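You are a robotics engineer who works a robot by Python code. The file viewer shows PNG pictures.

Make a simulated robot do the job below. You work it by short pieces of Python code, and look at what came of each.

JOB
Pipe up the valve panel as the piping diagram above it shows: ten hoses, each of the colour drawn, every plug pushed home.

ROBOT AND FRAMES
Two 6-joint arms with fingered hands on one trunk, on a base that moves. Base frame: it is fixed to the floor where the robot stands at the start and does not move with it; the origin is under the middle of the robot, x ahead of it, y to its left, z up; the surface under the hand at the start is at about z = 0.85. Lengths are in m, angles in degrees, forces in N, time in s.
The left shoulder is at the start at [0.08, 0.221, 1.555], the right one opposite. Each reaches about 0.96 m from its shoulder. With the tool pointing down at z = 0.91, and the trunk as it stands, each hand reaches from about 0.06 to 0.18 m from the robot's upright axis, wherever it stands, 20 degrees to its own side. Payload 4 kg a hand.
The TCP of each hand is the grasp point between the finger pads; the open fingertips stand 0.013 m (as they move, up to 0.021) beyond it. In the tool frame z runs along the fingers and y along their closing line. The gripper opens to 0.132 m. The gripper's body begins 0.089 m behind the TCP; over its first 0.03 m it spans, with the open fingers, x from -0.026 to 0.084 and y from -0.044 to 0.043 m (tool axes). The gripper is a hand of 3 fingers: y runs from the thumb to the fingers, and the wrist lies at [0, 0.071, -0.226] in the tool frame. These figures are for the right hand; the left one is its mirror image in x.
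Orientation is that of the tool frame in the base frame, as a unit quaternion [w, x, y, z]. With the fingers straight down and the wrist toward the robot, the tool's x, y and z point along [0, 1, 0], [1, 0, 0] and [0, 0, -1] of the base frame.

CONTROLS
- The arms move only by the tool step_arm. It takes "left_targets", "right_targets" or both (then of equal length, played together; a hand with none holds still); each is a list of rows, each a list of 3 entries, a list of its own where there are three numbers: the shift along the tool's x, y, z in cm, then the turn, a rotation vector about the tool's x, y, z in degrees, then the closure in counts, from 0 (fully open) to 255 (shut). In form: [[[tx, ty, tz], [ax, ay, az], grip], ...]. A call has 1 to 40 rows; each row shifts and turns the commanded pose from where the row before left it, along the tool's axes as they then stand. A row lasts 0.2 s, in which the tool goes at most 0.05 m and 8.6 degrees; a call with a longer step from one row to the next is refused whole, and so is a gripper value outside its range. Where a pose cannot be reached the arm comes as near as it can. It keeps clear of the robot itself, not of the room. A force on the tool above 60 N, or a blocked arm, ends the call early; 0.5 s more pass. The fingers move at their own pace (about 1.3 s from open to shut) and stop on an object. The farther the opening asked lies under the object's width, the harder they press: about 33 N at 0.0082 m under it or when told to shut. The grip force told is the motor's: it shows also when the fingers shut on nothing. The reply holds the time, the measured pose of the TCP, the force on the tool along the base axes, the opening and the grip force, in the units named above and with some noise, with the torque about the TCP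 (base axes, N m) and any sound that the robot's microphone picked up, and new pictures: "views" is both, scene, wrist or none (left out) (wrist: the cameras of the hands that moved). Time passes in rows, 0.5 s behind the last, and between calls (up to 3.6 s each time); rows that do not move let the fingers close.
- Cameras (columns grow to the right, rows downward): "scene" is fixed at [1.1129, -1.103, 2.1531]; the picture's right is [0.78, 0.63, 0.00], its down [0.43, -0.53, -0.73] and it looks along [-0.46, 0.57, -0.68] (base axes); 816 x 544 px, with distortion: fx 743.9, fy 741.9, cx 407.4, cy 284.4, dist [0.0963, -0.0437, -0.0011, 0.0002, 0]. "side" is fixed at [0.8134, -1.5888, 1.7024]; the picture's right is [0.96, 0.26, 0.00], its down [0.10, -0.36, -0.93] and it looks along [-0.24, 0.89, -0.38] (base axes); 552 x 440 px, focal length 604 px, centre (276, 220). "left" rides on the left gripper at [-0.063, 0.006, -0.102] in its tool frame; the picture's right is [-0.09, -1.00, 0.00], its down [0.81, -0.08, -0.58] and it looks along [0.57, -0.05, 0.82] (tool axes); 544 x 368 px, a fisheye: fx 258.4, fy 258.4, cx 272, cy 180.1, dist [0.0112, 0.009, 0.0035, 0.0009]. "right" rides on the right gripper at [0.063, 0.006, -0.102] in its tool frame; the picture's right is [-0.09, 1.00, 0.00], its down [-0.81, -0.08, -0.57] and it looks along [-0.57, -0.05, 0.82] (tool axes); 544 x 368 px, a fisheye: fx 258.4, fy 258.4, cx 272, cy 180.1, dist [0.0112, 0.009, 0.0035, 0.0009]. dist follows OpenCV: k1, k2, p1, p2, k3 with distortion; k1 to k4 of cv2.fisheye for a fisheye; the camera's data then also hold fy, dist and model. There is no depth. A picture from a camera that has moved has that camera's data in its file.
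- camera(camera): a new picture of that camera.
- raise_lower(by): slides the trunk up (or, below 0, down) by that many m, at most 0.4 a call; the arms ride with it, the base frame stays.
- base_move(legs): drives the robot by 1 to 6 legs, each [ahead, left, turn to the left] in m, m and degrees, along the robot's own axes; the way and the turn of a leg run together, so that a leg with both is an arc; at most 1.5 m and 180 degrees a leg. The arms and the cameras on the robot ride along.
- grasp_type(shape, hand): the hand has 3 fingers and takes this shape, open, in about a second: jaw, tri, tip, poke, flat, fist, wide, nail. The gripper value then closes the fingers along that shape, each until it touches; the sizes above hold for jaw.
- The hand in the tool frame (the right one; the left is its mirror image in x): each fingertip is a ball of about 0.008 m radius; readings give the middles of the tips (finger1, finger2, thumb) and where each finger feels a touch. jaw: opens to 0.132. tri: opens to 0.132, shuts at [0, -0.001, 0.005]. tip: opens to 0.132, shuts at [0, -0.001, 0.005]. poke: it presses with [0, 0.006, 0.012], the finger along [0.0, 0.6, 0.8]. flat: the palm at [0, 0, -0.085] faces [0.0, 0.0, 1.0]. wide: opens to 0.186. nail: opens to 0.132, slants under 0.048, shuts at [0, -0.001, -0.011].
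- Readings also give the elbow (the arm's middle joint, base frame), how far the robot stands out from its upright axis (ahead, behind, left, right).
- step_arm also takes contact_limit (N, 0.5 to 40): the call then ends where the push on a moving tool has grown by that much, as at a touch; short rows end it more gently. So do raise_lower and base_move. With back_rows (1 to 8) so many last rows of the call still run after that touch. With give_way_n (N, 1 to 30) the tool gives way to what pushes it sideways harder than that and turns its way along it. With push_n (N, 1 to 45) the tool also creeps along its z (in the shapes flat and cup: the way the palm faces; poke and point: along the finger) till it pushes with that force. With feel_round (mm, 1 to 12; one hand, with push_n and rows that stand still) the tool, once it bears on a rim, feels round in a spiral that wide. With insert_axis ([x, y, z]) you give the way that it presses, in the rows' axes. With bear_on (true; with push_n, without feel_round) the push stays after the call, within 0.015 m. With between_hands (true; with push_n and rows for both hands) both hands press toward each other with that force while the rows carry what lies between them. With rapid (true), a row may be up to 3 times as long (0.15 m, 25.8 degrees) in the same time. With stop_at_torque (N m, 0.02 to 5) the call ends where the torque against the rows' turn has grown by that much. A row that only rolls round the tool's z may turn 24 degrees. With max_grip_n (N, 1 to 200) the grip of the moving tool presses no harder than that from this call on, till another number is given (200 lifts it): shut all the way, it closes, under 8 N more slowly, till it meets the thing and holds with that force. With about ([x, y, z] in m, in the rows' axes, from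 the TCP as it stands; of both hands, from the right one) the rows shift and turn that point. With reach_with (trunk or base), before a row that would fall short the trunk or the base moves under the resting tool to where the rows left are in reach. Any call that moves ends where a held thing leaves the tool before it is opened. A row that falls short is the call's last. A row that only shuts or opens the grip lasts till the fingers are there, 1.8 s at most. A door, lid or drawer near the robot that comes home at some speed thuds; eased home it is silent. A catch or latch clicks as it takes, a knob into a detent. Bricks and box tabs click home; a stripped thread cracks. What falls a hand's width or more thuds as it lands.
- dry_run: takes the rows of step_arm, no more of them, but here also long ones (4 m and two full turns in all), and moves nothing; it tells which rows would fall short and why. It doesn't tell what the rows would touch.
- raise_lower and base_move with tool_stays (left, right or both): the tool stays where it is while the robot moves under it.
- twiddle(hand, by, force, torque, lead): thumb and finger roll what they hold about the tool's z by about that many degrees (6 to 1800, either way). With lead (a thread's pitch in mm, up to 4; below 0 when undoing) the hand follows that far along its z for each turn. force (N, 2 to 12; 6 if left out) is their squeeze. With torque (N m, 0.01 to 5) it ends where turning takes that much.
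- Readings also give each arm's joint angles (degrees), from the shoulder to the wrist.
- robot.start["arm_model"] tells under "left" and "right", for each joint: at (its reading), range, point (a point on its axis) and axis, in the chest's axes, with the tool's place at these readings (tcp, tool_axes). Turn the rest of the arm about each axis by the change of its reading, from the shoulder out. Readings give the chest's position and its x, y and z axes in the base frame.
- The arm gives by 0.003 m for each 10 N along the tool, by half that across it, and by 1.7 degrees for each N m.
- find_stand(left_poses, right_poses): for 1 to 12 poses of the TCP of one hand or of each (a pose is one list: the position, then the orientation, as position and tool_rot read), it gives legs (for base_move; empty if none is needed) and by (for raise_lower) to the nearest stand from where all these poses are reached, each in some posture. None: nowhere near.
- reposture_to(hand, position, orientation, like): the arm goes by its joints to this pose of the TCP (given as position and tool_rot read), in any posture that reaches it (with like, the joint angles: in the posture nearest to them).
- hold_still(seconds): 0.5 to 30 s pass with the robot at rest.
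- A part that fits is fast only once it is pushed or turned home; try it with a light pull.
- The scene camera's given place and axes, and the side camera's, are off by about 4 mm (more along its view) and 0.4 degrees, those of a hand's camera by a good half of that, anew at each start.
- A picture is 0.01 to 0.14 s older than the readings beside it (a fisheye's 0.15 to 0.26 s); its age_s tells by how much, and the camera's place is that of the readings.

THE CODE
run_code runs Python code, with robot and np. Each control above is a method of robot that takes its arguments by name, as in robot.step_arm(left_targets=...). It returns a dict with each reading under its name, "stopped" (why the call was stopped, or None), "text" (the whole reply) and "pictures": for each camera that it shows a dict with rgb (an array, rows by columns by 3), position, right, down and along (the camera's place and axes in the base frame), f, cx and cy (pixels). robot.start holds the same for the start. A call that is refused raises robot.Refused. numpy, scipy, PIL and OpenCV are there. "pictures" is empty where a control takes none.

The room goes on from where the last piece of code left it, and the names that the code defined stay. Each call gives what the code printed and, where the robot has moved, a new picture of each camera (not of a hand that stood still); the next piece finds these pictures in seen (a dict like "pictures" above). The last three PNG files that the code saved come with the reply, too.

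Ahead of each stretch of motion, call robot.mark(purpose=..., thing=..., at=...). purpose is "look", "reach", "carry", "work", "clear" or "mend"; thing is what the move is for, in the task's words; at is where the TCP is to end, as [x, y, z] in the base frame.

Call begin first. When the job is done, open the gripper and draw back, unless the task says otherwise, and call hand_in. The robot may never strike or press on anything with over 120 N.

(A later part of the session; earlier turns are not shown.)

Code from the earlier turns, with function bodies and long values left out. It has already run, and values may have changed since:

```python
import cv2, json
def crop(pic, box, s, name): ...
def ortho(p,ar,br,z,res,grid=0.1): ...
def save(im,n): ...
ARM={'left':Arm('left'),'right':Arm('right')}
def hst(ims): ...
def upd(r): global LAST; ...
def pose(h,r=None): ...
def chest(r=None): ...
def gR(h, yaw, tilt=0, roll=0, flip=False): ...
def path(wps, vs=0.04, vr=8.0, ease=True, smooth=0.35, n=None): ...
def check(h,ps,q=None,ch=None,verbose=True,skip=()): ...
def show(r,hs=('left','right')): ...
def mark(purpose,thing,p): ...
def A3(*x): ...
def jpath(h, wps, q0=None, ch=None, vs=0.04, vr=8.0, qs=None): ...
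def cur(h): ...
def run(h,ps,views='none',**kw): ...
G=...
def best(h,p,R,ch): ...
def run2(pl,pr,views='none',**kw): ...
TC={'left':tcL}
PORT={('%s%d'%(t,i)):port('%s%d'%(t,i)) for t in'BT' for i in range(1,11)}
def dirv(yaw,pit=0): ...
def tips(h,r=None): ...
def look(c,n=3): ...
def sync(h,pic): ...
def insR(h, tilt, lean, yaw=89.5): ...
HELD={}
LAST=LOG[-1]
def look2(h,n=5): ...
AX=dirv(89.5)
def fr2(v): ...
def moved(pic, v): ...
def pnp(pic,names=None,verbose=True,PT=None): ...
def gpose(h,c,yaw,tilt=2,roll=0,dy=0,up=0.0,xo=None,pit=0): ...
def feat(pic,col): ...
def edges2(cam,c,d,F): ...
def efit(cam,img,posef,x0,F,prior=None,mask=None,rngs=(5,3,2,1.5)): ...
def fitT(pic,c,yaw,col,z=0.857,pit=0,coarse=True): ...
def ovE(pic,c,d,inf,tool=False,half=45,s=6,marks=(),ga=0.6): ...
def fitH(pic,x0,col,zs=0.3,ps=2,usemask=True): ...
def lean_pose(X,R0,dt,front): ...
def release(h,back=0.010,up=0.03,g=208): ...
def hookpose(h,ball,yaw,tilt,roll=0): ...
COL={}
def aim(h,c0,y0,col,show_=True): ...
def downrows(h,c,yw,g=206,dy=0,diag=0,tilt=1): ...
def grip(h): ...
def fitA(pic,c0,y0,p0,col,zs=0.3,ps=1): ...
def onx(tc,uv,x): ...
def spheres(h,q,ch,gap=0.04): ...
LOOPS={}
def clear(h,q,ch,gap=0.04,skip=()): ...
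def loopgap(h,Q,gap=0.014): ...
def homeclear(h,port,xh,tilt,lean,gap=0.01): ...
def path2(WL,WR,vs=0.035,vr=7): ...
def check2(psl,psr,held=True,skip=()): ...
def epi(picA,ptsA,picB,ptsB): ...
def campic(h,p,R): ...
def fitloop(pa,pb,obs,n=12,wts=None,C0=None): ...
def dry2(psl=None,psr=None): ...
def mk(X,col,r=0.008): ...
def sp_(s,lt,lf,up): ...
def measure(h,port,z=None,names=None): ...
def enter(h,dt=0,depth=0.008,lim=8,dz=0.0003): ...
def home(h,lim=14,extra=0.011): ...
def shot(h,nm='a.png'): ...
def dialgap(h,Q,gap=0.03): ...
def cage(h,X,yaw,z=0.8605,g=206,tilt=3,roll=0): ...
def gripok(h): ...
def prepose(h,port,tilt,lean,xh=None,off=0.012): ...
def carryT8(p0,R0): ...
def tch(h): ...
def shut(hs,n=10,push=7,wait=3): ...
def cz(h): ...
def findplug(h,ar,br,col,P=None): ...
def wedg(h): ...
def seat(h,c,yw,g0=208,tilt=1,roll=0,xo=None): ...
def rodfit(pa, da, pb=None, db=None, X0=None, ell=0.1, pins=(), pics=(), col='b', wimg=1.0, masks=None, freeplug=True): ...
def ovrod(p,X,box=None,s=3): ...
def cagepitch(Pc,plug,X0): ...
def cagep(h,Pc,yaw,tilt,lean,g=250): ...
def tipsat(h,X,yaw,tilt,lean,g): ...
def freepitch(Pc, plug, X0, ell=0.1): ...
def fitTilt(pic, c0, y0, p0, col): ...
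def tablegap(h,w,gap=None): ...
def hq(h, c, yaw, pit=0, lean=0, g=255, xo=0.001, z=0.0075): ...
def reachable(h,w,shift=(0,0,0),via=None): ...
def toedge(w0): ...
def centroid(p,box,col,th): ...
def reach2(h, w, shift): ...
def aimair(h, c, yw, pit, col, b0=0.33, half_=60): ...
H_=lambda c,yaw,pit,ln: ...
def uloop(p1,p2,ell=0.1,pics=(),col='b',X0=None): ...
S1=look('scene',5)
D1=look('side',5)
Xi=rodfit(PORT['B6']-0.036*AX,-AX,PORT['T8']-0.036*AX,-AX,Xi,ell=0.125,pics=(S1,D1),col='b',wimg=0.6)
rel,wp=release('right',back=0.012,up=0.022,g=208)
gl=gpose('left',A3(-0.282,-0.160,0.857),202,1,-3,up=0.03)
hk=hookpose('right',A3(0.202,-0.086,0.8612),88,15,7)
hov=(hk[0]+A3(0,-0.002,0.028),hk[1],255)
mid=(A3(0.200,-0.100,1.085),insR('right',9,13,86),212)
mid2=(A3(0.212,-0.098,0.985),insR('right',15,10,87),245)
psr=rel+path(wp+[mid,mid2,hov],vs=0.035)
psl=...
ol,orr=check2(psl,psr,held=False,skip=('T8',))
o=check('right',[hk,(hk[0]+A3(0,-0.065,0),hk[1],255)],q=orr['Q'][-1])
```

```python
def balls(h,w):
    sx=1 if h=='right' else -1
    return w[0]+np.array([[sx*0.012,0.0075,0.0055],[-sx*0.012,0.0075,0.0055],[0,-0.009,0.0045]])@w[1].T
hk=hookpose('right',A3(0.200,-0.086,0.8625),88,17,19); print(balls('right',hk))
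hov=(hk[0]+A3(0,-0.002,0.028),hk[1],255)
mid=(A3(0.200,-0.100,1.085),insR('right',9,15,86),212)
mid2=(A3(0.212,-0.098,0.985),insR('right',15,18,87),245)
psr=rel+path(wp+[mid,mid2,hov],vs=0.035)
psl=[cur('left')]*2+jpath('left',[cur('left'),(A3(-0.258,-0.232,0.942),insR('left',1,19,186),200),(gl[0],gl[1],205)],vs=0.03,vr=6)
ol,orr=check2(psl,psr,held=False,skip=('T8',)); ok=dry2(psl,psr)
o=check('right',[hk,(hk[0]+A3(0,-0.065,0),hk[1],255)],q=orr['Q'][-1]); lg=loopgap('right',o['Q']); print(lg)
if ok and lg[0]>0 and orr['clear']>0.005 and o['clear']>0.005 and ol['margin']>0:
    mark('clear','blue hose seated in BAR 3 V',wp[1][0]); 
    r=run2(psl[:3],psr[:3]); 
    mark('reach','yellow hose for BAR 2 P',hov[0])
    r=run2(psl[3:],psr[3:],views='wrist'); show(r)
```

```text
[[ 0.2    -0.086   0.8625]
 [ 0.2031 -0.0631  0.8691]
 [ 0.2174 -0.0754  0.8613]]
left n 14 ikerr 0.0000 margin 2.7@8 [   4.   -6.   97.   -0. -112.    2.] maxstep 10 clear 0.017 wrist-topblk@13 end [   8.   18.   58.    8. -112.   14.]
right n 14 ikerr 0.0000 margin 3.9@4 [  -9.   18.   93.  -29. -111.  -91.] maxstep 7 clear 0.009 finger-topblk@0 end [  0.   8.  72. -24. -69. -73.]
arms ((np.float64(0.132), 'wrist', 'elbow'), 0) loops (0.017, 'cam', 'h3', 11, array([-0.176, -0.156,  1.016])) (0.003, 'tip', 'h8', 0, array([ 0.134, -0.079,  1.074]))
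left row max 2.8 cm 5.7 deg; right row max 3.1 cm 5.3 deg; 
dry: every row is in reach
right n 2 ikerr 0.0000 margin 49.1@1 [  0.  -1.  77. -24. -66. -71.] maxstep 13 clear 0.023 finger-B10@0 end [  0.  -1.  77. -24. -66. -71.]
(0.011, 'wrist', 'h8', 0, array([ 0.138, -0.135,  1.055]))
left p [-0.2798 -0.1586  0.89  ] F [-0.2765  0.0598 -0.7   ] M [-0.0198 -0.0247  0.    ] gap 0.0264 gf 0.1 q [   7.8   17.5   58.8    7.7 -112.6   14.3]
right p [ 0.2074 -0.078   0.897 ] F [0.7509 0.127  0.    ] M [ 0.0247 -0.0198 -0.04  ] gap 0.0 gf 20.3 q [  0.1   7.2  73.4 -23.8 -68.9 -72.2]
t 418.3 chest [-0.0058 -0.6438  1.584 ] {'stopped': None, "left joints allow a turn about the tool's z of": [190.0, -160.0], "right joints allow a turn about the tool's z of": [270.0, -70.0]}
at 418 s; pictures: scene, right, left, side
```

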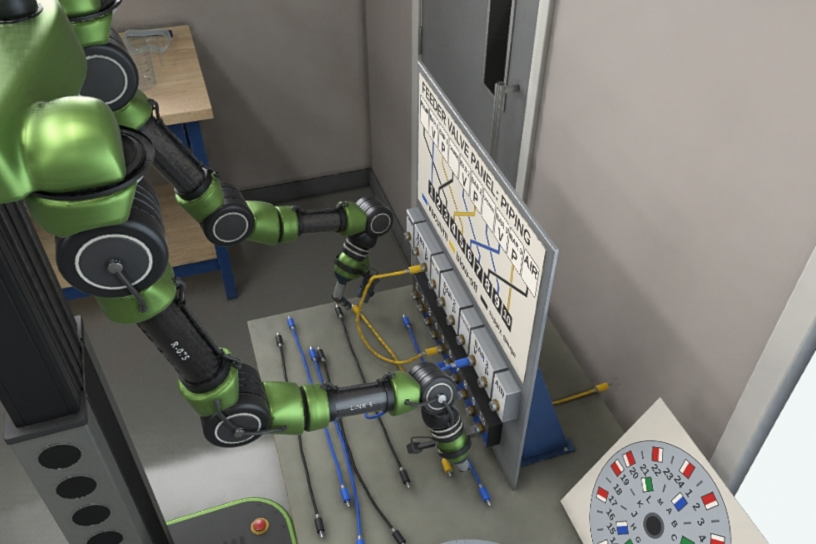

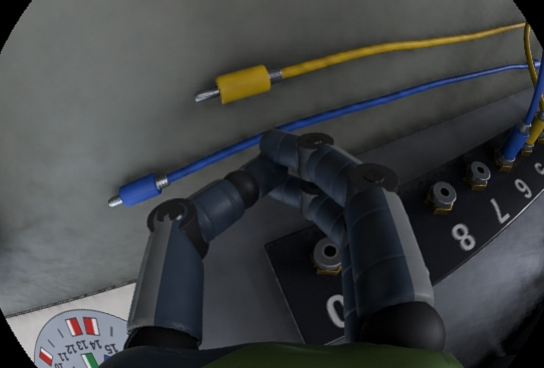

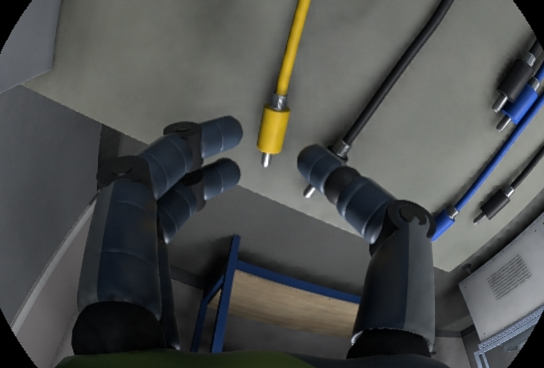

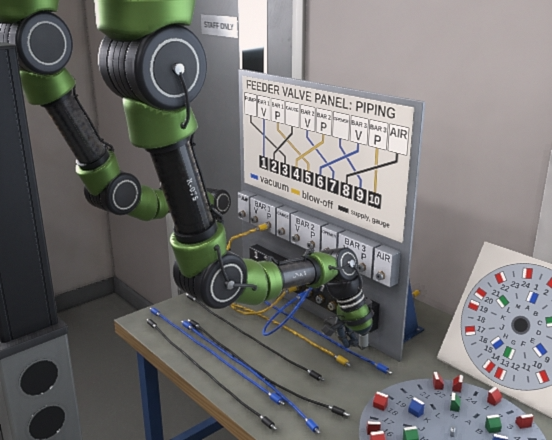

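```python
P=look2('right'); sync('right',P)
cR,yR,inf=fitT(P,A3(0.2,-0.105,0.857),0,'y'); print(cR,yR,inf['bloom'],inf['rms'])
c1,y1,inf1=fitT(P,A3(0.29,-0.06,0.857),0,'b'); print(c1,y1,inf1['bloom'],inf1['rms'])
cL,yL,imL=aim('left',(-0.282,-0.160),202,'y')
save(hst([ovE(P,cR,dirv(yR),inf,half=60,s=5),imL]),'a.png')
PL=look2('left',3)
save(hst([ortho(PL,(-0.38,-0.1),(-0.40,-0.05),0.857,0.0006,0.05),ortho(P,(0.05,0.35),(-0.3,0.0),0.857,0.0006,0.05)]),'b.png')
print(LAST['right_fingertips'])
```

```text
[ 0.2108 -0.1051  0.857 ] -2.3135189912958367 0.65 0.12
[ 0.2884 -0.0583  0.857 ] 0.0417182173171596 0.15 0.26
left plug [-0.277  -0.1585  0.857 ] 196.7 bloom 0.53 rms 0.22 tool [-2.7 -1.8 33.5]
[[0.0118, 0.0026, 0.004], [-0.0118, 0.003, 0.0038], [0.0002, -0.0015, 0.0018]]
at 418 s; pictures: a.png, b.png
```

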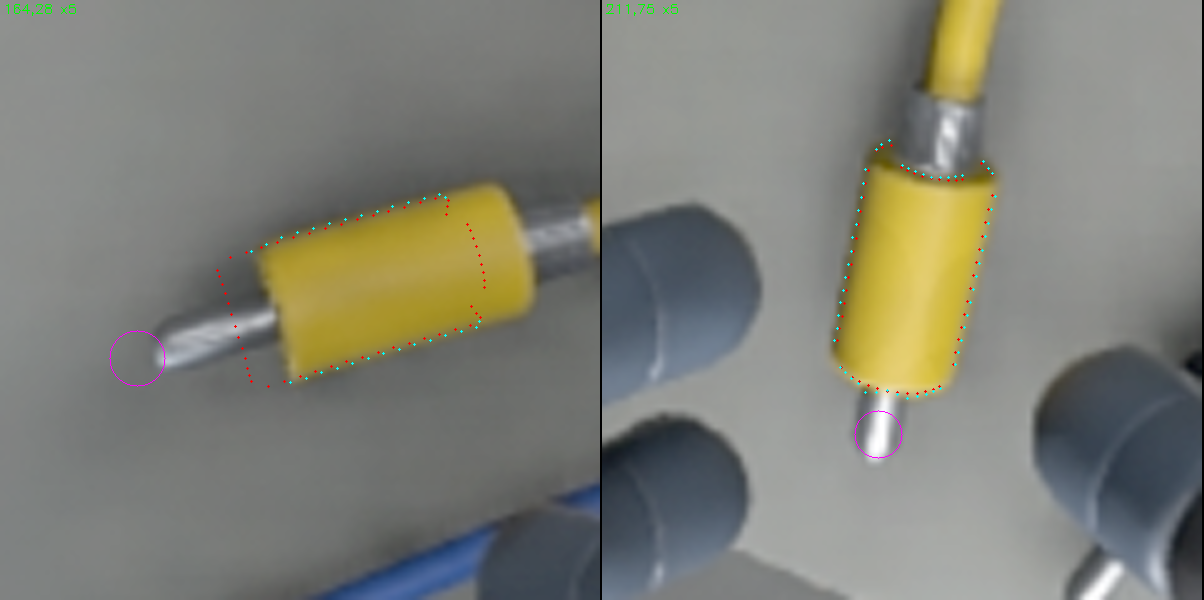

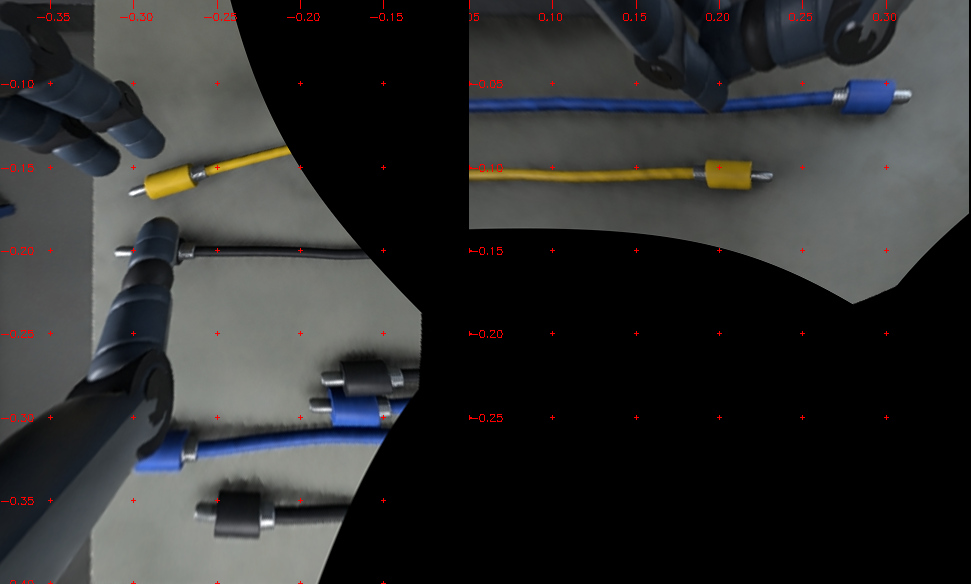

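```python
for b in (-0.150,-0.156,-0.162):
  for yw in (-10,-20):
    for roll in (0,3,6):
        w=gpose('right',A3(0.198,b,0.857),yw,1,roll); q=best('right',w[0],w[1],chest()); print(b,yw,roll,int(ARM['right'].margin(q)),clear('right',q,chest(),0.024),loopgap('right',[q],0.024)[:3])
print(TC['right']['position'])
S,N=spheres('right',q,chest(),0.024)
for s,n in zip(S,N):
    if n not in('finger','tip'): print(n,np.round(s,3))
```

```text
-0.15 -10 0 8 (-0.0143, 'wrist', 'T9') (0.0, 'wrist', 'h8')
-0.15 -10 3 9 (-0.0015, 'wrist', 'T9') (0.001, 'wrist', 'h8')
-0.15 -10 6 10 (0.0024, 'wrist', 'T8') (-0.001, 'wrist', 'h8')
-0.15 -20 0 9 (-0.0126, 'wrist', 'T9') (0.013, 'wrist', 'h8')
-0.15 -20 3 10 (-0.0007, 'wrist', 'T9') (0.011, 'wrist', 'h8')
-0.15 -20 6 11 (0.01, 'wrist', 'T8') (0.008, 'wrist', 'h8')
-0.156 -10 0 7 (-0.0084, 'wrist', 'T9') (0.001, 'wrist', 'h8')
-0.156 -10 3 8 (0.0007, 'wrist', 'T8') (-0.0, 'wrist', 'h8')
-0.156 -10 6 9 (0.0054, 'wrist', 'T8') (0.0, 'wrist', 'h8')
-0.156 -20 0 8 (-0.0068, 'wrist', 'T9') (0.013, 'wrist', 'h8')
-0.156 -20 3 9 (0.0052, 'wrist', 'T9') (0.01, 'wrist', 'h8')
-0.156 -20 6 10 (0.0127, 'wrist', 'T8') (0.008, 'wrist', 'h8')
-0.162 -10 0 6 (-0.0025, 'wrist', 'T9') (0.001, 'wrist', 'h8')
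-0.162 -10 3 7 (0.0031, 'wrist', 'T8') (0.0, 'wrist', 'h8')
-0.162 -10 6 8 (0.0089, 'wrist', 'T8') (0.001, 'wrist', 'h8')
-0.162 -20 0 7 (-0.0009, 'wrist', 'T9') (0.013, 'wrist', 'h8')
-0.162 -20 3 8 (0.0111, 'wrist', 'T9') (0.01, 'wrist', 'h8')
-0.162 -20 6 10 (0.0159, 'wrist', 'T8') (0.009, 'wrist', 'h8')
[ 0.063  0.006 -0.102]
shoulder [ 0.183 -0.566  1.584  0.085]
elbow [ 0.187 -0.432  1.232  0.07 ]
wrist [ 0.189 -0.115  1.097  0.05 ]
shoulder [ 0.243 -0.565  1.584  0.085]
elbow [ 0.237 -0.431  1.232  0.07 ]
wrist [ 0.229 -0.117  1.09   0.05 ]
upper [ 0.213 -0.539  1.514  0.06 ]
upper [ 0.213 -0.521  1.468  0.06 ]
upper [ 0.212 -0.504  1.422  0.06 ]
upper [ 0.212 -0.486  1.377  0.06 ]
upper [ 0.212 -0.469  1.331  0.06 ]
upper [ 0.212 -0.451  1.285  0.06 ]
fore [ 0.211 -0.338  1.163  0.058]
fore [ 0.211 -0.294  1.149  0.045]
fore [ 0.21  -0.261  1.139  0.045]
fore [ 0.21  -0.227  1.129  0.045]
fore [ 0.21  -0.194  1.118  0.045]
fore [ 0.209 -0.161  1.108  0.045]
flange [ 0.202 -0.138  1.061  0.04 ]
flange [ 0.197 -0.153  1.036  0.037]
flange [ 0.192 -0.168  1.012  0.036]
cam [ 0.13  -0.142  0.961  0.018]
cam [ 0.129 -0.143  0.976  0.018]
hand [ 0.186 -0.187  0.96   0.028]
hand [ 0.185 -0.188  0.973  0.028]
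hand [ 0.184 -0.189  0.986  0.028]
hand [ 0.192 -0.171  0.961  0.028]
hand [ 0.191 -0.172  0.974  0.028]
hand [ 0.19  -0.173  0.987  0.028]
hand [ 0.197 -0.155  0.963  0.028]
hand [ 0.197 -0.156  0.976  0.028]
hand [ 0.196 -0.157  0.989  0.028]
at 418 s; pictures: none, as the robot has not moved
```

```python
def hookp(h,ball,yaw,tilt,lean):
    R=insR(h,tilt,lean,yaw); sx=1 if h=='right' else -1
    return (ball-R@A3(sx*0.0118,0.003,0.004),R,255)
h='right'
k0=hookp(h,A3(0.205,-0.084,0.8615),88,17,19); k1=hookp(h,A3(0.201,-0.147,0.8615),86,17,19)
print(k0[0]+np.array(LAST['right_fingertips'])@k0[1].T)
ps1=path([cur(h),(k0[0]+A3(0,0.001,0.004),k0[1],255),(k0[0]+A3(0,-0.006,0),k0[1],255),k1],vs=0.014)
o=check(h,ps1); print(loopgap(h,o['Q']))
gp=gpose(h,A3(0.2,-0.162,0.857),-15,1,5,up=0.03)
up=(k1[0]+A3(0.006,0.002,0.022),insR(h,15,19,80),250)
m1=(A3(0.226,-0.165,0.905),insR(h,8,14,35),215)
ps2=path([k1,up,m1,(gp[0],gp[1],205)],vs=0.03,vr=8)
o2=check(h,ps2,q=o['Q'][-1]); print(loopgap(h,o2['Q'],0.026)); print([c[0] for c in o2['C']]); print([loopgap(h,[q],0.026)[0] for q in o2['Q']])
dry2(None,ps1+ps2)
```

```text
[[ 0.2054 -0.084   0.8614]
 [ 0.2081 -0.0616  0.8682]
 [ 0.2114 -0.0738  0.8652]]
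right n 9 ikerr 0.0000 margin 47.2@0 [  0.   8.  71. -24. -68. -72.] maxstep 3 clear 0.018 finger-B10@0 end [ -0.  -0.  77. -25. -67. -68.]
(0.013, 'wrist', 'h8', 3, array([ 0.138, -0.135,  1.055]))
right n 15 ikerr 0.0000 margin 2.5@12 [  -1.   13.   67.    4. -112.   10.] maxstep 7 clear 0.027 wrist-T8@13 end [   0.   14.   64.    9. -112.   17.]
(-0.01, 'cam', 'h8', 10, array([ 0.137, -0.183,  1.019]))
[0.0767, 0.0722, 0.0741, 0.0745, 0.0714, 0.0683, 0.0653, 0.0586, 0.0496, 0.0418, 0.0354, 0.0307, 0.028, 0.0271, 0.0271]
[0.034, 0.04, 0.039, 0.039, 0.039, 0.032, 0.024, 0.014, 0.004, -0.008, -0.01, -0.006, 0.005, 0.011, 0.013]
dry: every row is in reach
at 418 s; pictures: scene, side
```

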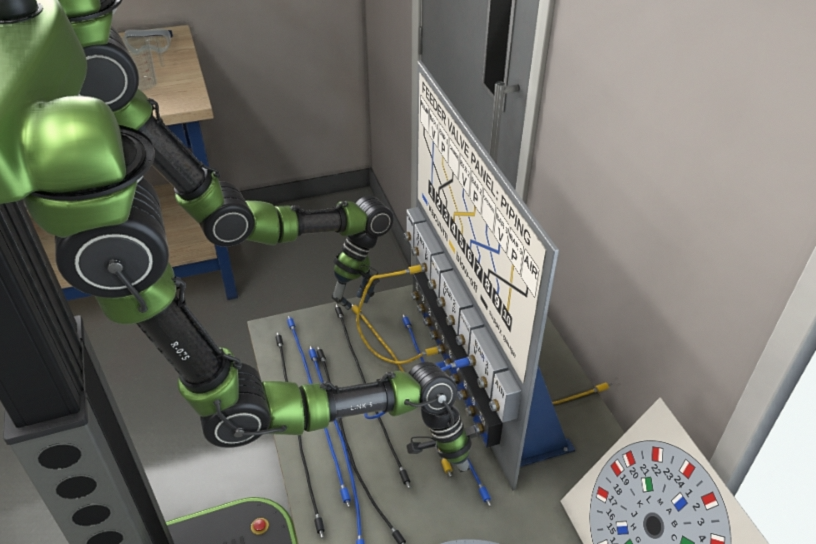

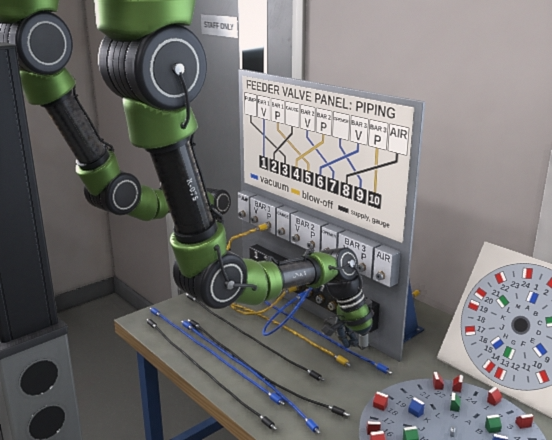

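```python
gp=gpose(h,A3(0.203,-0.163,0.857),-15,1,5,up=0.024)
up=(k1[0]+A3(0.012,0.002,0.02),insR(h,15,19,78),250)
m1=(A3(0.243,-0.160,0.892),insR(h,6,13,30),220); m2=(A3(0.228,-0.165,0.888),insR(h,1,7,-8),206)
ps2=path([k1,up,m1,m2,(gp[0],gp[1],205)],vs=0.03,vr=8)
o2=check(h,ps2,q=o['Q'][-1]); lg=[loopgap(h,[q],0.026)[0] for q in o2['Q']]; print(lg)
if min(lg)>0.004 and o2['margin']>1 and dry2(None,ps1+ps2):
    mark('work','yellow hose: draw its plug away from the panel',k1[0])
    r=run(h,ps1,contact_limit=6); show(r,(h,))
    if not r['stopped']:
        mark('reach','yellow hose, right plug',gp[0]); r=run(h,ps2,views='wrist'); show(r,(h,))
```

```text
right n 15 ikerr 0.0000 margin 3.6@12 [   3.   12.   66.    3. -111.    7.] maxstep 7 clear 0.026 wrist-T8@14 end [   0.   14.   63.    9. -111.   16.]
[0.033, 0.039, 0.039, 0.037, 0.036, 0.034, 0.034, 0.032, 0.022, 0.014, 0.011, 0.009, 0.011, 0.014, 0.017]
dry: every row is in reach
right p [ 0.2082 -0.1354  0.8702] F [ 0.8891  0.0971 -0.5   ] M [0.0222 0.0024 0.    ] gap 0.0 gf 19.7 q [ -0.5  -0.4  77.6 -25.  -67.5 -68.5]
t 422.7 chest [-0.0057 -0.6442  1.584 ] {'stopped': None, "right joints allow a turn about the tool's z of": [270.0, -60.0]}
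right p [ 0.2035 -0.1624  0.8864] F [0.9433 0.0131 0.8   ] M [-0.0192  0.0114 -0.01  ] gap 0.0256 gf 0.1 q [   0.6   13.3   64.3    8.4 -111.5   16.4]
t 426.3 chest [-0.0057 -0.6435  1.584 ] {'stopped': None, "right joints allow a turn about the tool's z of": [150.0, -190.0]}
at 426 s; pictures: scene, right, side
```

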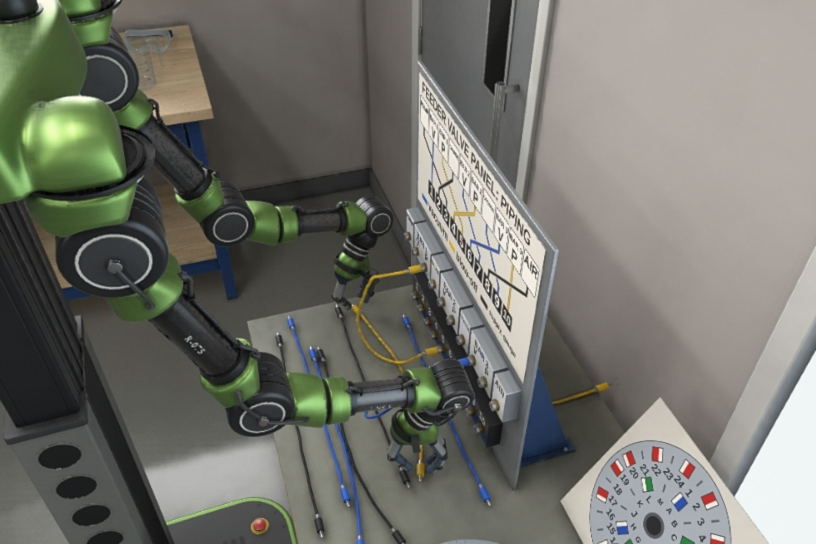

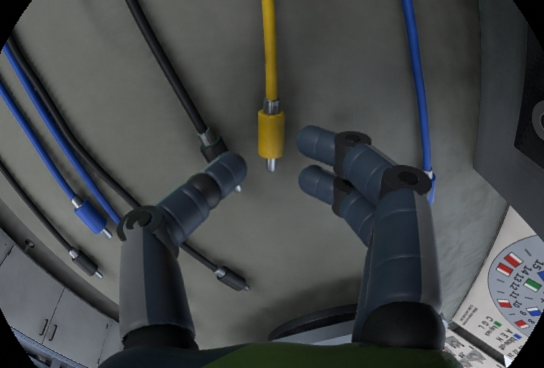

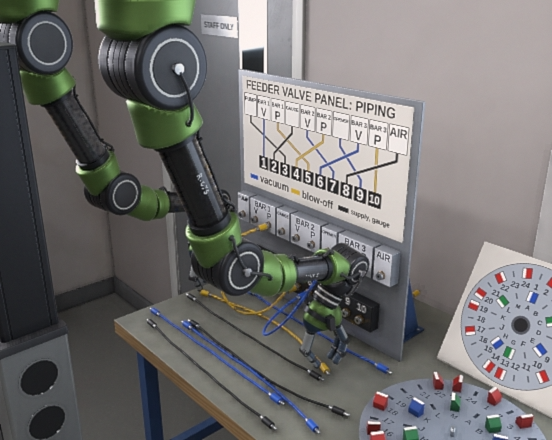

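```python
cL,yL,imL=aim('left',(-0.277,-0.1585),197,'y'); cR,yR,imR=aim('right',(0.2,-0.162),-15,'y'); save(hst([imL,imR]),'a.png')
print('span',np.linalg.norm(cL-cR))
EA,EB=-0.3265,-0.422
def sw(h,c,yaw,pit,lean): return hq(h,c,yaw,pit,lean,255,0.001,0.0075)
def arcpt(cl,span,yaw,z): return A3(cl[0]+span*np.cos(np.radians(yaw)),cl[1]+span*np.sin(np.radians(yaw)),z)
HELD['left']=(A3(0.001,-0.001,0.0075),A3(1,0,0)); HELD['right']=(A3(-0.001,-0.001,0.0075),A3(-1,0,0))
fL=A3(EA-0.004,-0.150,0.8575); yf=-np.degrees(np.arcsin((fL[1]-EB+0.003)/0.484)); fR=arcpt(fL,0.484,yf,0.8575); print(fL,fR,yf)
for h,c,y in(('left',fL,180+yf),('right',fR,yf)):
    for lean in(20,28,35):
        w=hq(h,c,y,0,lean,255,0.005,0.0033); q=best(h,w[0],w[1],chest()); print(h,lean,np.round(q),int(ARM[h].margin(q)),tablegap(h,w),tablegap(h,w,0.03),clear(h,q,chest(),0.03),reachable(h,w))
```

```text
left plug [-0.277  -0.1586  0.857 ] 196.6 bloom 0.53 rms 0.23 tool [-2.6 -2.  33.5]
right plug [ 0.1978 -0.1596  0.857 ] -21.1 bloom 0.69 rms 0.25 tool [ 6.  -0.6 29.4]
span 0.47477825471391283
[-0.3305 -0.15    0.8575] [ 0.0678 -0.425   0.8575] -34.62353547917566
left 20 [ 14.  10.  65. -15. -89. -47.] 26 (-0.0023, 'tip') (0.002, 'tip') (0.0771, 'hand', 'table') ok
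left 28 [ 17.   6.  69. -10. -83. -51.] 32 (-0.0032, 'tip') (0.0012, 'tip') (0.0724, 'hand', 'table') ok
left 35 [ 21.   4.  71.  -4. -78. -55.] 37 (-0.0038, 'tip') (0.0004, 'tip') (0.0676, 'hand', 'table') ok
right 20 [-49. -23.  98.  20. -78.  79.] 37 (0.0013, 'tip') (0.0058, 'tip') (0.0803, 'hand', 'table') ok
right 28 [-58. -23.  97.  13. -74.  90.] 41 (0.0004, 'tip') (0.0069, 'tip') (0.0778, 'hand', 'table') ok
right 35 [-66. -22.  95.   5. -72.  99.] 41 (-0.0004, 'tip') (0.0057, 'tip') (0.0754, 'hand', 'table') ok
at 426 s; pictures: scene, side, a.png
```

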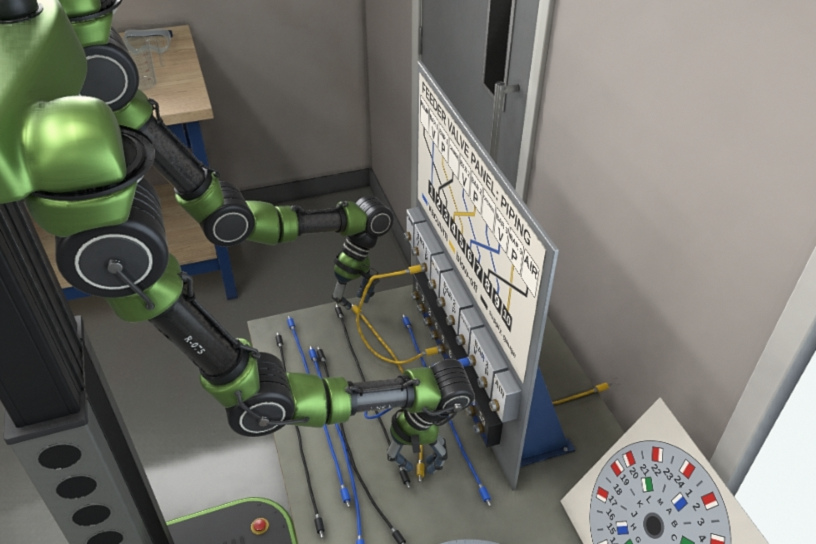

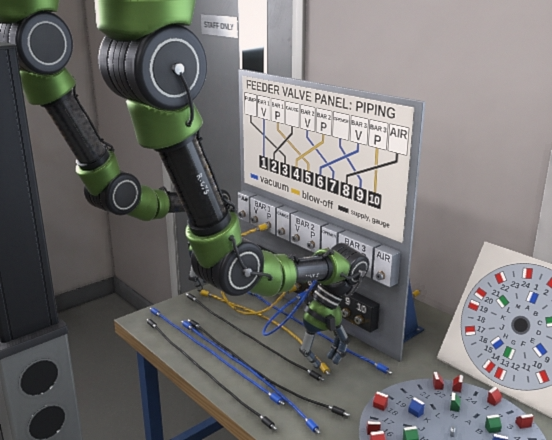

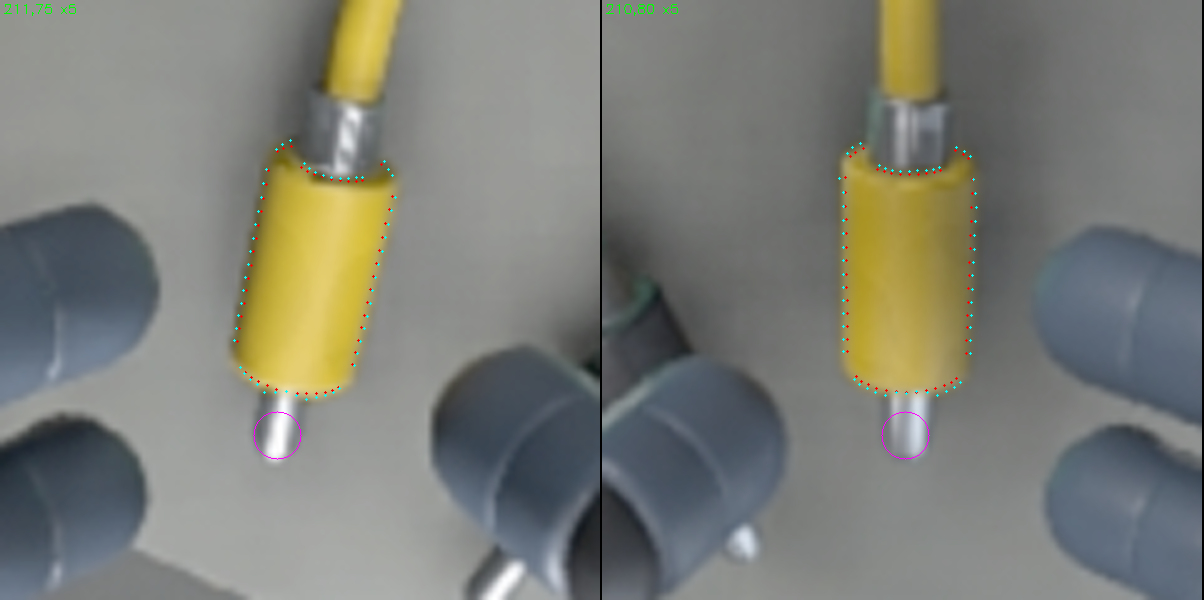

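```python
def corner(bL=-0.150,span=0.483,oL=0.0125,oR=0.008):
    fL=A3(EA-oL,bL,0.857); yf=-np.degrees(np.arcsin((bL-EB+oR)/span)); return fL,arcpt(fL,span,yf,0.857),yf
fL,fR,yf=corner(); print(fL,fR,yf)
def carrywps(keys):
    WL=[];WR=[]
    for (a,b,z,yl,pl,ll),(ang_,sp,zr,yr,pr,lr) in keys:
        c=A3(a,b,z); WL.append(sw('left',c,yl,pl,ll)); WR.append(sw('right',arcpt(c,sp,ang_,zr),yr,pr,lr))
    return WL,WR
def ending(fL,yf,span=0.483,ll=25,lr=24):
    return [((fL[0]+0.010,fL[1]-0.002,0.893,180+yf+2,9,ll-2),(yf+2.5,0.478,0.893,yf+2,9,lr-1)),
            ((fL[0]+0.001,fL[1],0.870,180+yf,3,ll),(yf+0.2,0.481,0.870,yf,3,lr)),
            ((fL[0],fL[1],0.8565,180+yf,-1,ll),(yf,span,0.8565,yf,-1,lr))]
keys=[((-0.264,-0.160,0.880,190,6,0),(-0.6,0.476,0.880,-22,0,6)),
      ((-0.243,-0.165,0.897,176,10,6),(-7,0.478,0.897,-20,0,9)),
      ((-0.272,-0.162,0.905,163,12,14),(-18,0.478,0.905,-22,8,17))]+ending(fL,yf)
WL,WR=carrywps(keys)
sl=seat('left',cL,yL,208,1,-3); sr=seat('right',cR,yR,209,1,4)
g0L=(sl[-1][0]-A3(0,0,0.003),sl[-1][1],255); g0R=(sr[-1][0]-A3(0,0,0.003),sr[-1][1],255)
pl,pr=path2([g0L]+WL,[g0R]+WR,vs=0.03,vr=7)
n=max(len(sl),len(sr)); sl=[sl[0]]*(n-len(sl))+sl; sr=[sr[0]]*(n-len(sr))+sr
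ol,orr=check2(sl+pl,sr+pr); dry2(sl+pl,sr+pr)
print([loopgap('right',[q])[0] for q in orr['Q']]); print([c[0] for c in orr['C']]); print([loopgap('left',[q])[0] for q in ol['Q']])
print([tablegap('left',w)[0] for w in pl[-5:]],[tablegap('right',w)[0] for w in pr[-5:]]); print(np.round(ol['m']),np.round(orr['m']))
```

```text
[-0.339 -0.15   0.857] [ 0.0546 -0.43    0.857 ] -35.43015836010724
left n 23 ikerr 0.0000 margin -0.4@8 [  -3.   16.   62.   -6. -115.    6.] maxstep 7 clear 0.002 wrist-topblk@6 end [ 18.   9.  67. -12. -86. -52.]
right n 23 ikerr 0.0000 margin 0.8@9 [   5.    1.   83.    9. -114.   17.] maxstep 9 clear 0.014 wrist-T9@3 end [-57. -24.  98.  17. -73.  88.]
arms ((np.float64(0.135), 'elbow', 'wrist'), 20) loops (-0.008, 'cam', 'h3', 8, array([-0.174, -0.167,  0.991])) (0.001, 'cam', 'h8', 8, array([ 0.137, -0.183,  1.019]))
span [0.479 0.474 0.476 0.478 0.478 0.477 0.476 0.483] max 0.483
left row max 1.8 cm 6.4 deg; right row max 2.8 cm 4.6 deg; 
dry: every row is in reach
[0.018, 0.015, 0.013, 0.012, 0.012, 0.019, 0.022, 0.009, 0.001, 0.01, 0.017, 0.028, 0.043, 0.061, 0.069, 0.079, 0.091, 0.106, 0.122, 0.138, 0.156, 0.162, 0.164]
[0.0215, 0.0162, 0.0148, 0.0142, 0.0142, 0.0184, 0.0296, 0.0475, 0.0736, 0.1, 0.1176, 0.1253, 0.1251, 0.1241, 0.1228, 0.121, 0.1186, 0.1155, 0.1123, 0.11, 0.0994, 0.0901, 0.086]
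[0.024, 0.023, 0.025, 0.025, 0.025, 0.021, 0.01, -0.004, -0.008, -0.003, -0.0, 0.004, 0.011, 0.021, 0.031, 0.043, 0.057, 0.072, 0.085, 0.096, 0.111, 0.12, 0.122]
[0.0374, 0.0339, 0.0211, 0.0125, 0.0069] [0.0374, 0.0332, 0.0196, 0.0116, 0.0067]
[ 4.  6.  7.  8.  8.  6.  3.  0. -0.  0.  2.  3.  6.  8. 11. 14. 18. 21. 24. 26. 28. 29. 29.] [ 5.  7.  8.  9.  9.  8.  6.  4.  2.  1.  1.  3.  5.  6.  8. 10. 13. 16. 19. 22. 31. 38. 42.]
at 426 s; pictures: scene, side
```

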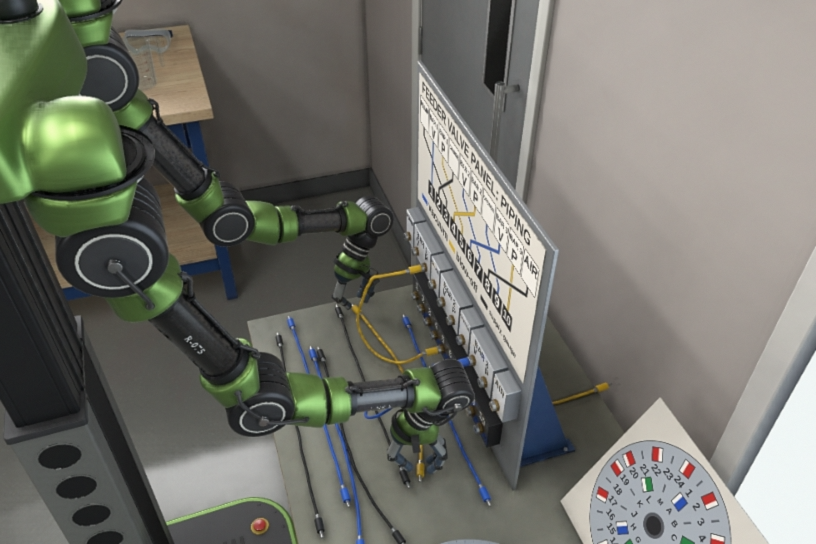

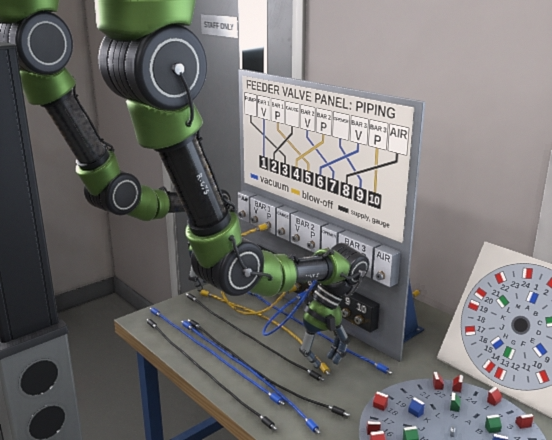

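```python
keys=[((-0.269,-0.161,0.876,192,1,3),(-0.6,0.476,0.876,-23,-2,7)),
      ((-0.252,-0.166,0.893,181,1,9),(-6,0.478,0.892,-24,-4,11)),
      ((-0.279,-0.163,0.905,166,10,15),(-18,0.478,0.905,-23,7,18))]+ending(fL,yf)
WL,WR=carrywps(keys)
pl,pr=path2([g0L]+WL,[g0R]+WR,vs=0.03,vr=7)
ol,orr=check2(sl+pl,sr+pr); dry2(sl+pl,sr+pr)
print([loopgap('right',[q])[0] for q in orr['Q']]); print([c[0] for c in ol['C']]); print([loopgap('left',[q])[0] for q in ol['Q']])
print(np.round(ol['m']),np.round(orr['m']))
```

```text
left n 22 ikerr 0.0000 margin 1.8@7 [   3.   14.   65.    1. -113.    3.] maxstep 7 clear 0.010 wrist-T1@3 end [ 18.   9.  67. -12. -86. -52.]
right n 22 ikerr 0.0000 margin 4.9@8 [   6.   -1.   85.   13. -110.   19.] maxstep 9 clear 0.014 wrist-T9@3 end [-57. -24.  98.  17. -73.  88.]
arms ((np.float64(0.135), 'elbow', 'wrist'), 19) loops (-0.009, 'cam', 'h3', 7, array([-0.175, -0.159,  1.01 ])) (0.0, 'cam', 'h8', 7, array([ 0.137, -0.183,  1.019]))
span [0.479 0.474 0.476 0.479 0.478 0.476 0.478 0.483] max 0.483
left row max 1.9 cm 5.9 deg; right row max 2.7 cm 4.6 deg; 
dry: every row is in reach
[0.018, 0.015, 0.013, 0.012, 0.012, 0.022, 0.013, 0.0, 0.008, 0.015, 0.026, 0.042, 0.061, 0.067, 0.077, 0.09, 0.106, 0.122, 0.138, 0.156, 0.162, 0.164]
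[0.0153, 0.0122, 0.0109, 0.0103, 0.0103, 0.0121, 0.0178, 0.0324, 0.0481, 0.0566, 0.0647, 0.0701, 0.0754, 0.0837, 0.0941, 0.1027, 0.1077, 0.11, 0.109, 0.0974, 0.0874, 0.0833]
[0.024, 0.023, 0.025, 0.025, 0.025, 0.019, 0.006, -0.009, -0.008, -0.0, 0.007, 0.014, 0.022, 0.032, 0.045, 0.059, 0.073, 0.086, 0.097, 0.111, 0.12, 0.122]
[ 4.  6.  7.  8.  8.  6.  3.  2.  3.  3.  4.  6.  8. 10. 14. 17. 21. 24. 26. 28. 29. 29.] [ 5.  7.  8.  9.  9.  8.  6.  5.  5.  5.  6.  7.  8.  9. 11. 13. 16. 19. 22. 31. 38. 42.]
at 426 s; pictures: scene, side
```

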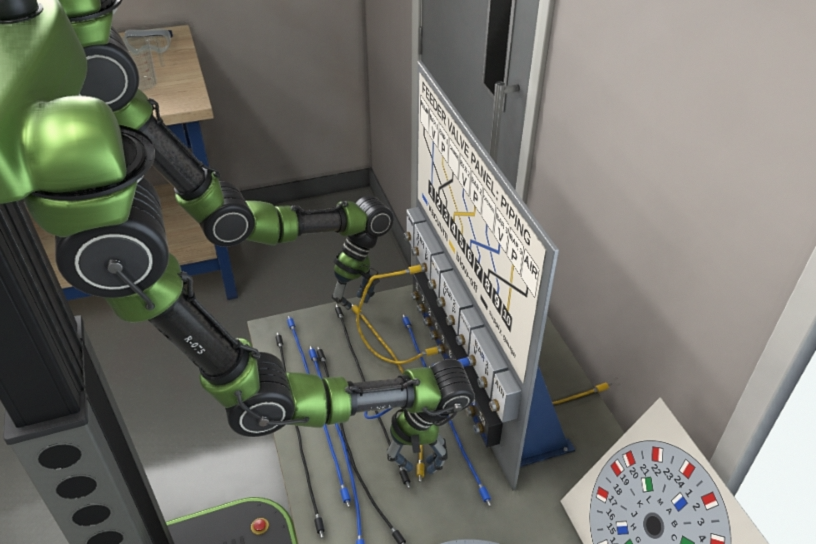

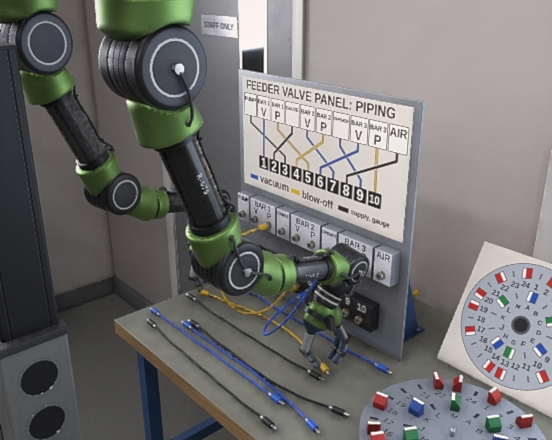

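```python
keys=[((-0.266,-0.162,0.872,198,-1,2),(-0.4,0.476,0.872,-24,-4,6)),
      ((-0.254,-0.167,0.885,199,-4,7),(-5,0.477,0.884,-26,-9,10)),
      ((-0.281,-0.164,0.903,174,6,14),(-16,0.478,0.903,-23,4,17))]+ending(fL,yf)
WL,WR=carrywps(keys)
pl,pr=path2([g0L]+WL,[g0R]+WR,vs=0.03,vr=7.5)
ol,orr=check2(sl+pl,sr+pr); ok=dry2(sl+pl,sr+pr)
a_=[loopgap('right',[q])[0] for q in orr['Q']]; b_=[loopgap('left',[q])[0] for q in ol['Q']]; print(a_); print([c[0] for c in ol['C']]); print(b_)
print(np.round(ol['m']),np.round(orr['m']))
def pickcarry(sl,sr,WL,WR,thing,vs=0.03,vr=7.5):
    mark('reach',thing+', both plugs',sr[-1][0]); r=run2(sl,sr); r=shut(('left','right'),n=8,push=5,wait=2); tch('left'); tch('right'); print('wedge',round(wedg('left'),1),round(wedg('right'),1),pose('left')[0],pose('right')[0])
    if not(gripok('left') and gripok('right')): print('NO GRIP'); return r
    pl,pr=path2([cur('left')]+WL,[cur('right')]+WR,vs=vs,vr=vr)
    mark('carry',thing+' to the corner of the table, plugs over the edges',pr[-1][0]); r=run2(pl,pr,views='wrist'); show(r); tch('left'); tch('right'); return r
if ok and min(a_)>0 and min(b_)>-0.002 and ol['clear']>0.006 and ol['margin']>0.5:
    r=pickcarry(sl,sr,WL,WR,'yellow hose')
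```

```text
left n 22 ikerr 0.0000 margin 3.5@7 [   6.   14.   64.   10. -112.   12.] maxstep 8 clear 0.010 wrist-T1@3 end [ 18.   9.  67. -12. -86. -52.]
right n 22 ikerr 0.0000 margin 5.4@0 [   1.   15.   61.   10. -110.   19.] maxstep 10 clear 0.014 wrist-T9@3 end [-57. -24.  98.  17. -73.  88.]
arms ((np.float64(0.134), 'elbow', 'wrist'), 19) loops (-0.003, 'cam', 'h3', 9, array([-0.175, -0.161,  1.003])) (0.011, 'cam', 'h8', 7, array([ 0.137, -0.183,  1.019]))
span [0.479 0.474 0.476 0.479 0.478 0.475 0.478 0.483] max 0.483
left row max 1.7 cm 8.4 deg; right row max 2.8 cm 4.5 deg; 
dry: every row is in reach
[0.018, 0.015, 0.013, 0.012, 0.012, 0.026, 0.019, 0.011, 0.015, 0.016, 0.023, 0.037, 0.054, 0.061, 0.071, 0.085, 0.102, 0.119, 0.137, 0.155, 0.162, 0.164]
[0.0153, 0.0122, 0.0109, 0.0103, 0.0103, 0.0112, 0.0178, 0.0355, 0.0486, 0.0537, 0.0578, 0.0635, 0.0705, 0.0785, 0.0876, 0.0964, 0.1037, 0.1082, 0.1091, 0.0986, 0.0878, 0.0833]
[0.024, 0.023, 0.025, 0.025, 0.025, 0.022, 0.015, 0.002, -0.002, -0.003, -0.0, 0.008, 0.019, 0.031, 0.045, 0.059, 0.073, 0.087, 0.096, 0.109, 0.12, 0.122]
[ 4.  6.  7.  8.  8.  6.  4.  3.  4.  4.  4.  4.  6.  8. 12. 16. 20. 23. 26. 28. 29. 29.] [ 5.  7.  8.  9.  9.  8.  7.  7.  7.  7.  7.  8.  8. 10. 12. 14. 16. 19. 22. 30. 38. 42.]
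at 426 s; pictures: scene, side
```

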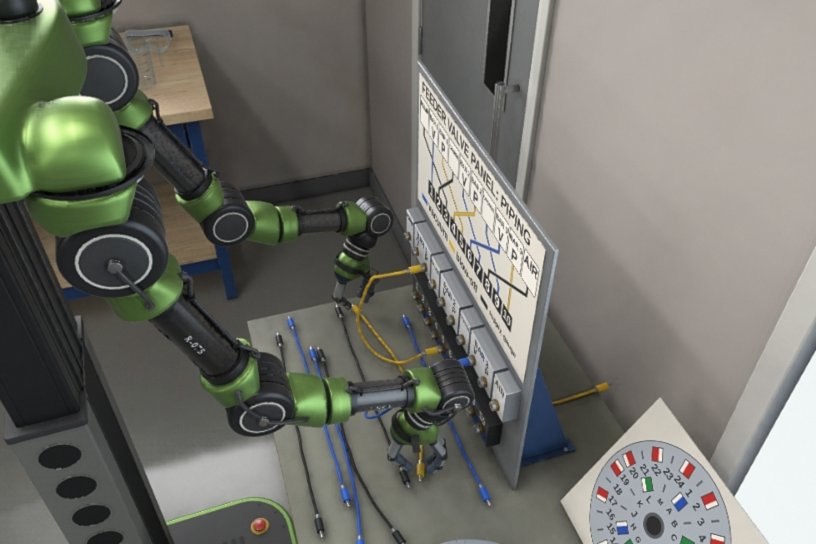

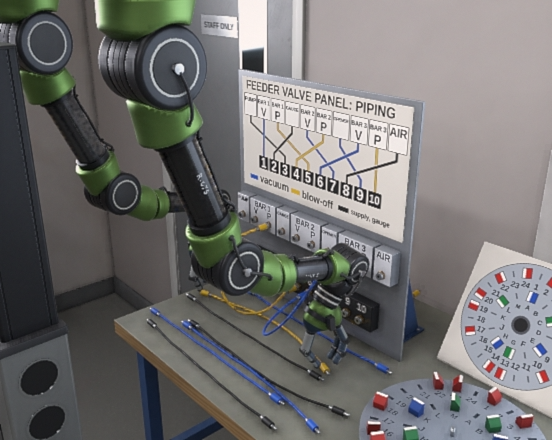

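```python
keys=[((-0.269,-0.162,0.872,198,-1,2),(-0.4,0.476,0.872,-24,-4,6)),
      ((-0.260,-0.167,0.885,199,-4,7),(-5,0.477,0.884,-26,-9,10)),
      ((-0.287,-0.164,0.903,174,6,14),(-16,0.478,0.903,-23,4,17))]+ending(fL,yf)
WL,WR=carrywps(keys)
pl,pr=path2([g0L]+WL,[g0R]+WR,vs=0.03,vr=7)
ol,orr=check2(sl+pl,sr+pr); ok=dry2(sl+pl,sr+pr)
a_=[loopgap('right',[q])[0] for q in orr['Q']]; b_=[loopgap('left',[q])[0] for q in ol['Q']]; print(min(a_),min(b_))
if ok and min(a_)>0 and min(b_)>-0.002 and ol['clear']>0.006 and ol['margin']>0.5:
    r=pickcarry(sl,sr,WL,WR,'yellow hose',vr=7)
```

```text
left n 22 ikerr 0.0000 margin 3.4@7 [   7.   14.   63.   10. -112.   11.] maxstep 8 clear 0.010 wrist-T1@3 end [ 18.   9.  67. -12. -86. -52.]
right n 22 ikerr 0.0000 margin 5.4@0 [   1.   15.   61.   10. -110.   19.] maxstep 10 clear 0.014 wrist-T9@3 end [-57. -24.  98.  17. -73.  88.]
arms ((np.float64(0.134), 'elbow', 'wrist'), 19) loops (0.003, 'cam', 'h3', 9, array([-0.175, -0.161,  1.003])) (0.005, 'cam', 'h8', 7, array([ 0.137, -0.183,  1.019]))
span [0.479 0.474 0.476 0.479 0.478 0.475 0.478 0.483] max 0.483
left row max 1.8 cm 8.0 deg; right row max 2.8 cm 4.6 deg; 
dry: every row is in reach
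0.005 0.003
left gap 13.5 gf 7.7 tips [[12.5, 3.8], [13.8, 5.2], [-14.2, 3.2]] d [[0.4, -5.3, 1.7], [0.7, -6.6, 0.6], [0.2, 7.5, 2.0]]  
right gap 11.9 gf 5.2 tips [[12.8, 5.1], [14.9, 4.9], [-13.5, 3.0]] d [[-1.1, -5.7, 1.6], [0.3, -6.5, 3.6], [-0.3, 7.7, 3.3]]  
wedge 13.2 22.8 [-0.2769 -0.1573  0.8646] [ 0.1966 -0.158   0.8673]
NO GRIP
at 430 s; pictures: scene, right, left, side
```

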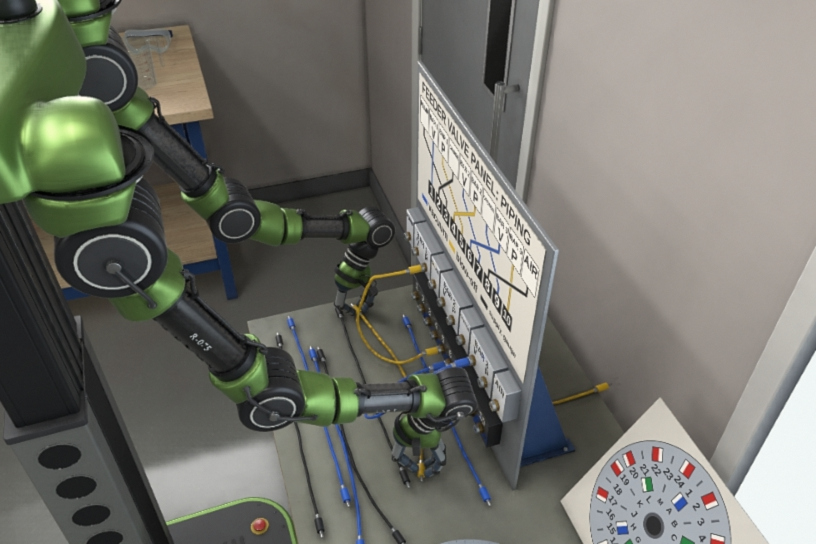

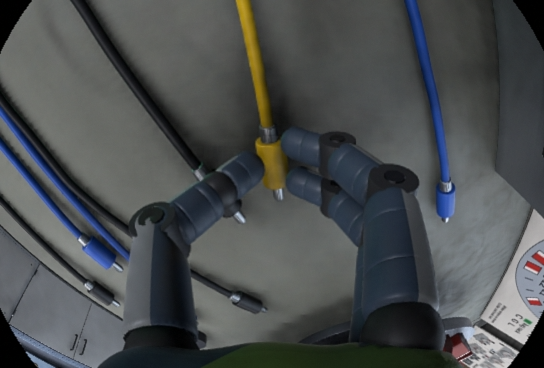

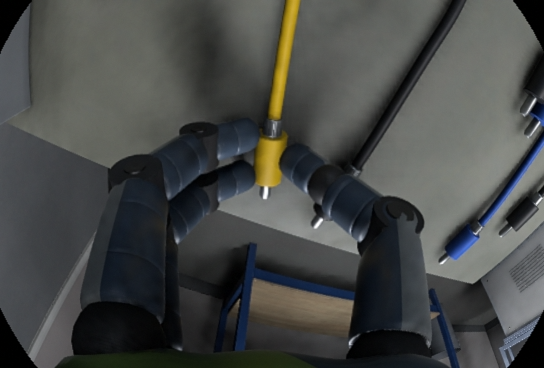

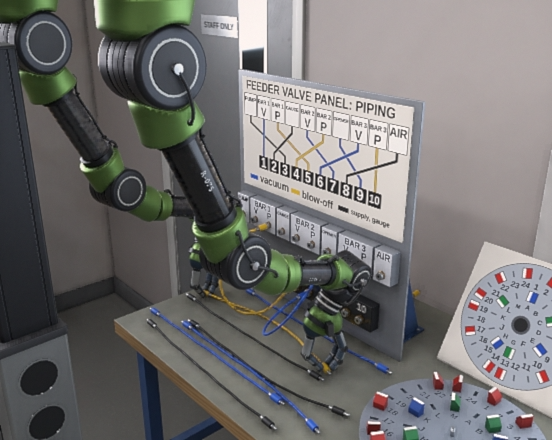

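```python
def gripok(h):
    t=LAST.get(h+'_touch') or [None]*3; return 0.006<LAST[h+'_finger_gap']<0.0148 and sum(x is not None for x in t)>=2 and t[2] is not None
r=upd(robot.camera(camera='right')); show(r); tch('left'); tch('right'); print(wedg('left'),wedg('right'),cz('left'),cz('right'))
print(tips('left'),tips('right'))
crop(r['pictures']['right'],(190,100,350,240),6,'a.png')
```

```text
Traceback (most recent call last):
  File "code252", line 3, in <module>
    r=upd(robot.camera(camera='right')); show(r); tch('left'); tch('right'); print(wedg('left'),wedg('right'),cz('left'),cz('right'))
                                         ~~~~^^^
  File "code7", line 106, in show
    p,R=pose(h,r)
        ~~~~^^^^^
  File "code7", line 11, in pose
    return Pn(r[h+'_position']), RP.T@q2R(r[h+'_tool_rot'])
              ~^^^^^^^^^^^^^^^
KeyError: 'left_position'
at 430 s; pictures: none, as the robot has not moved
```

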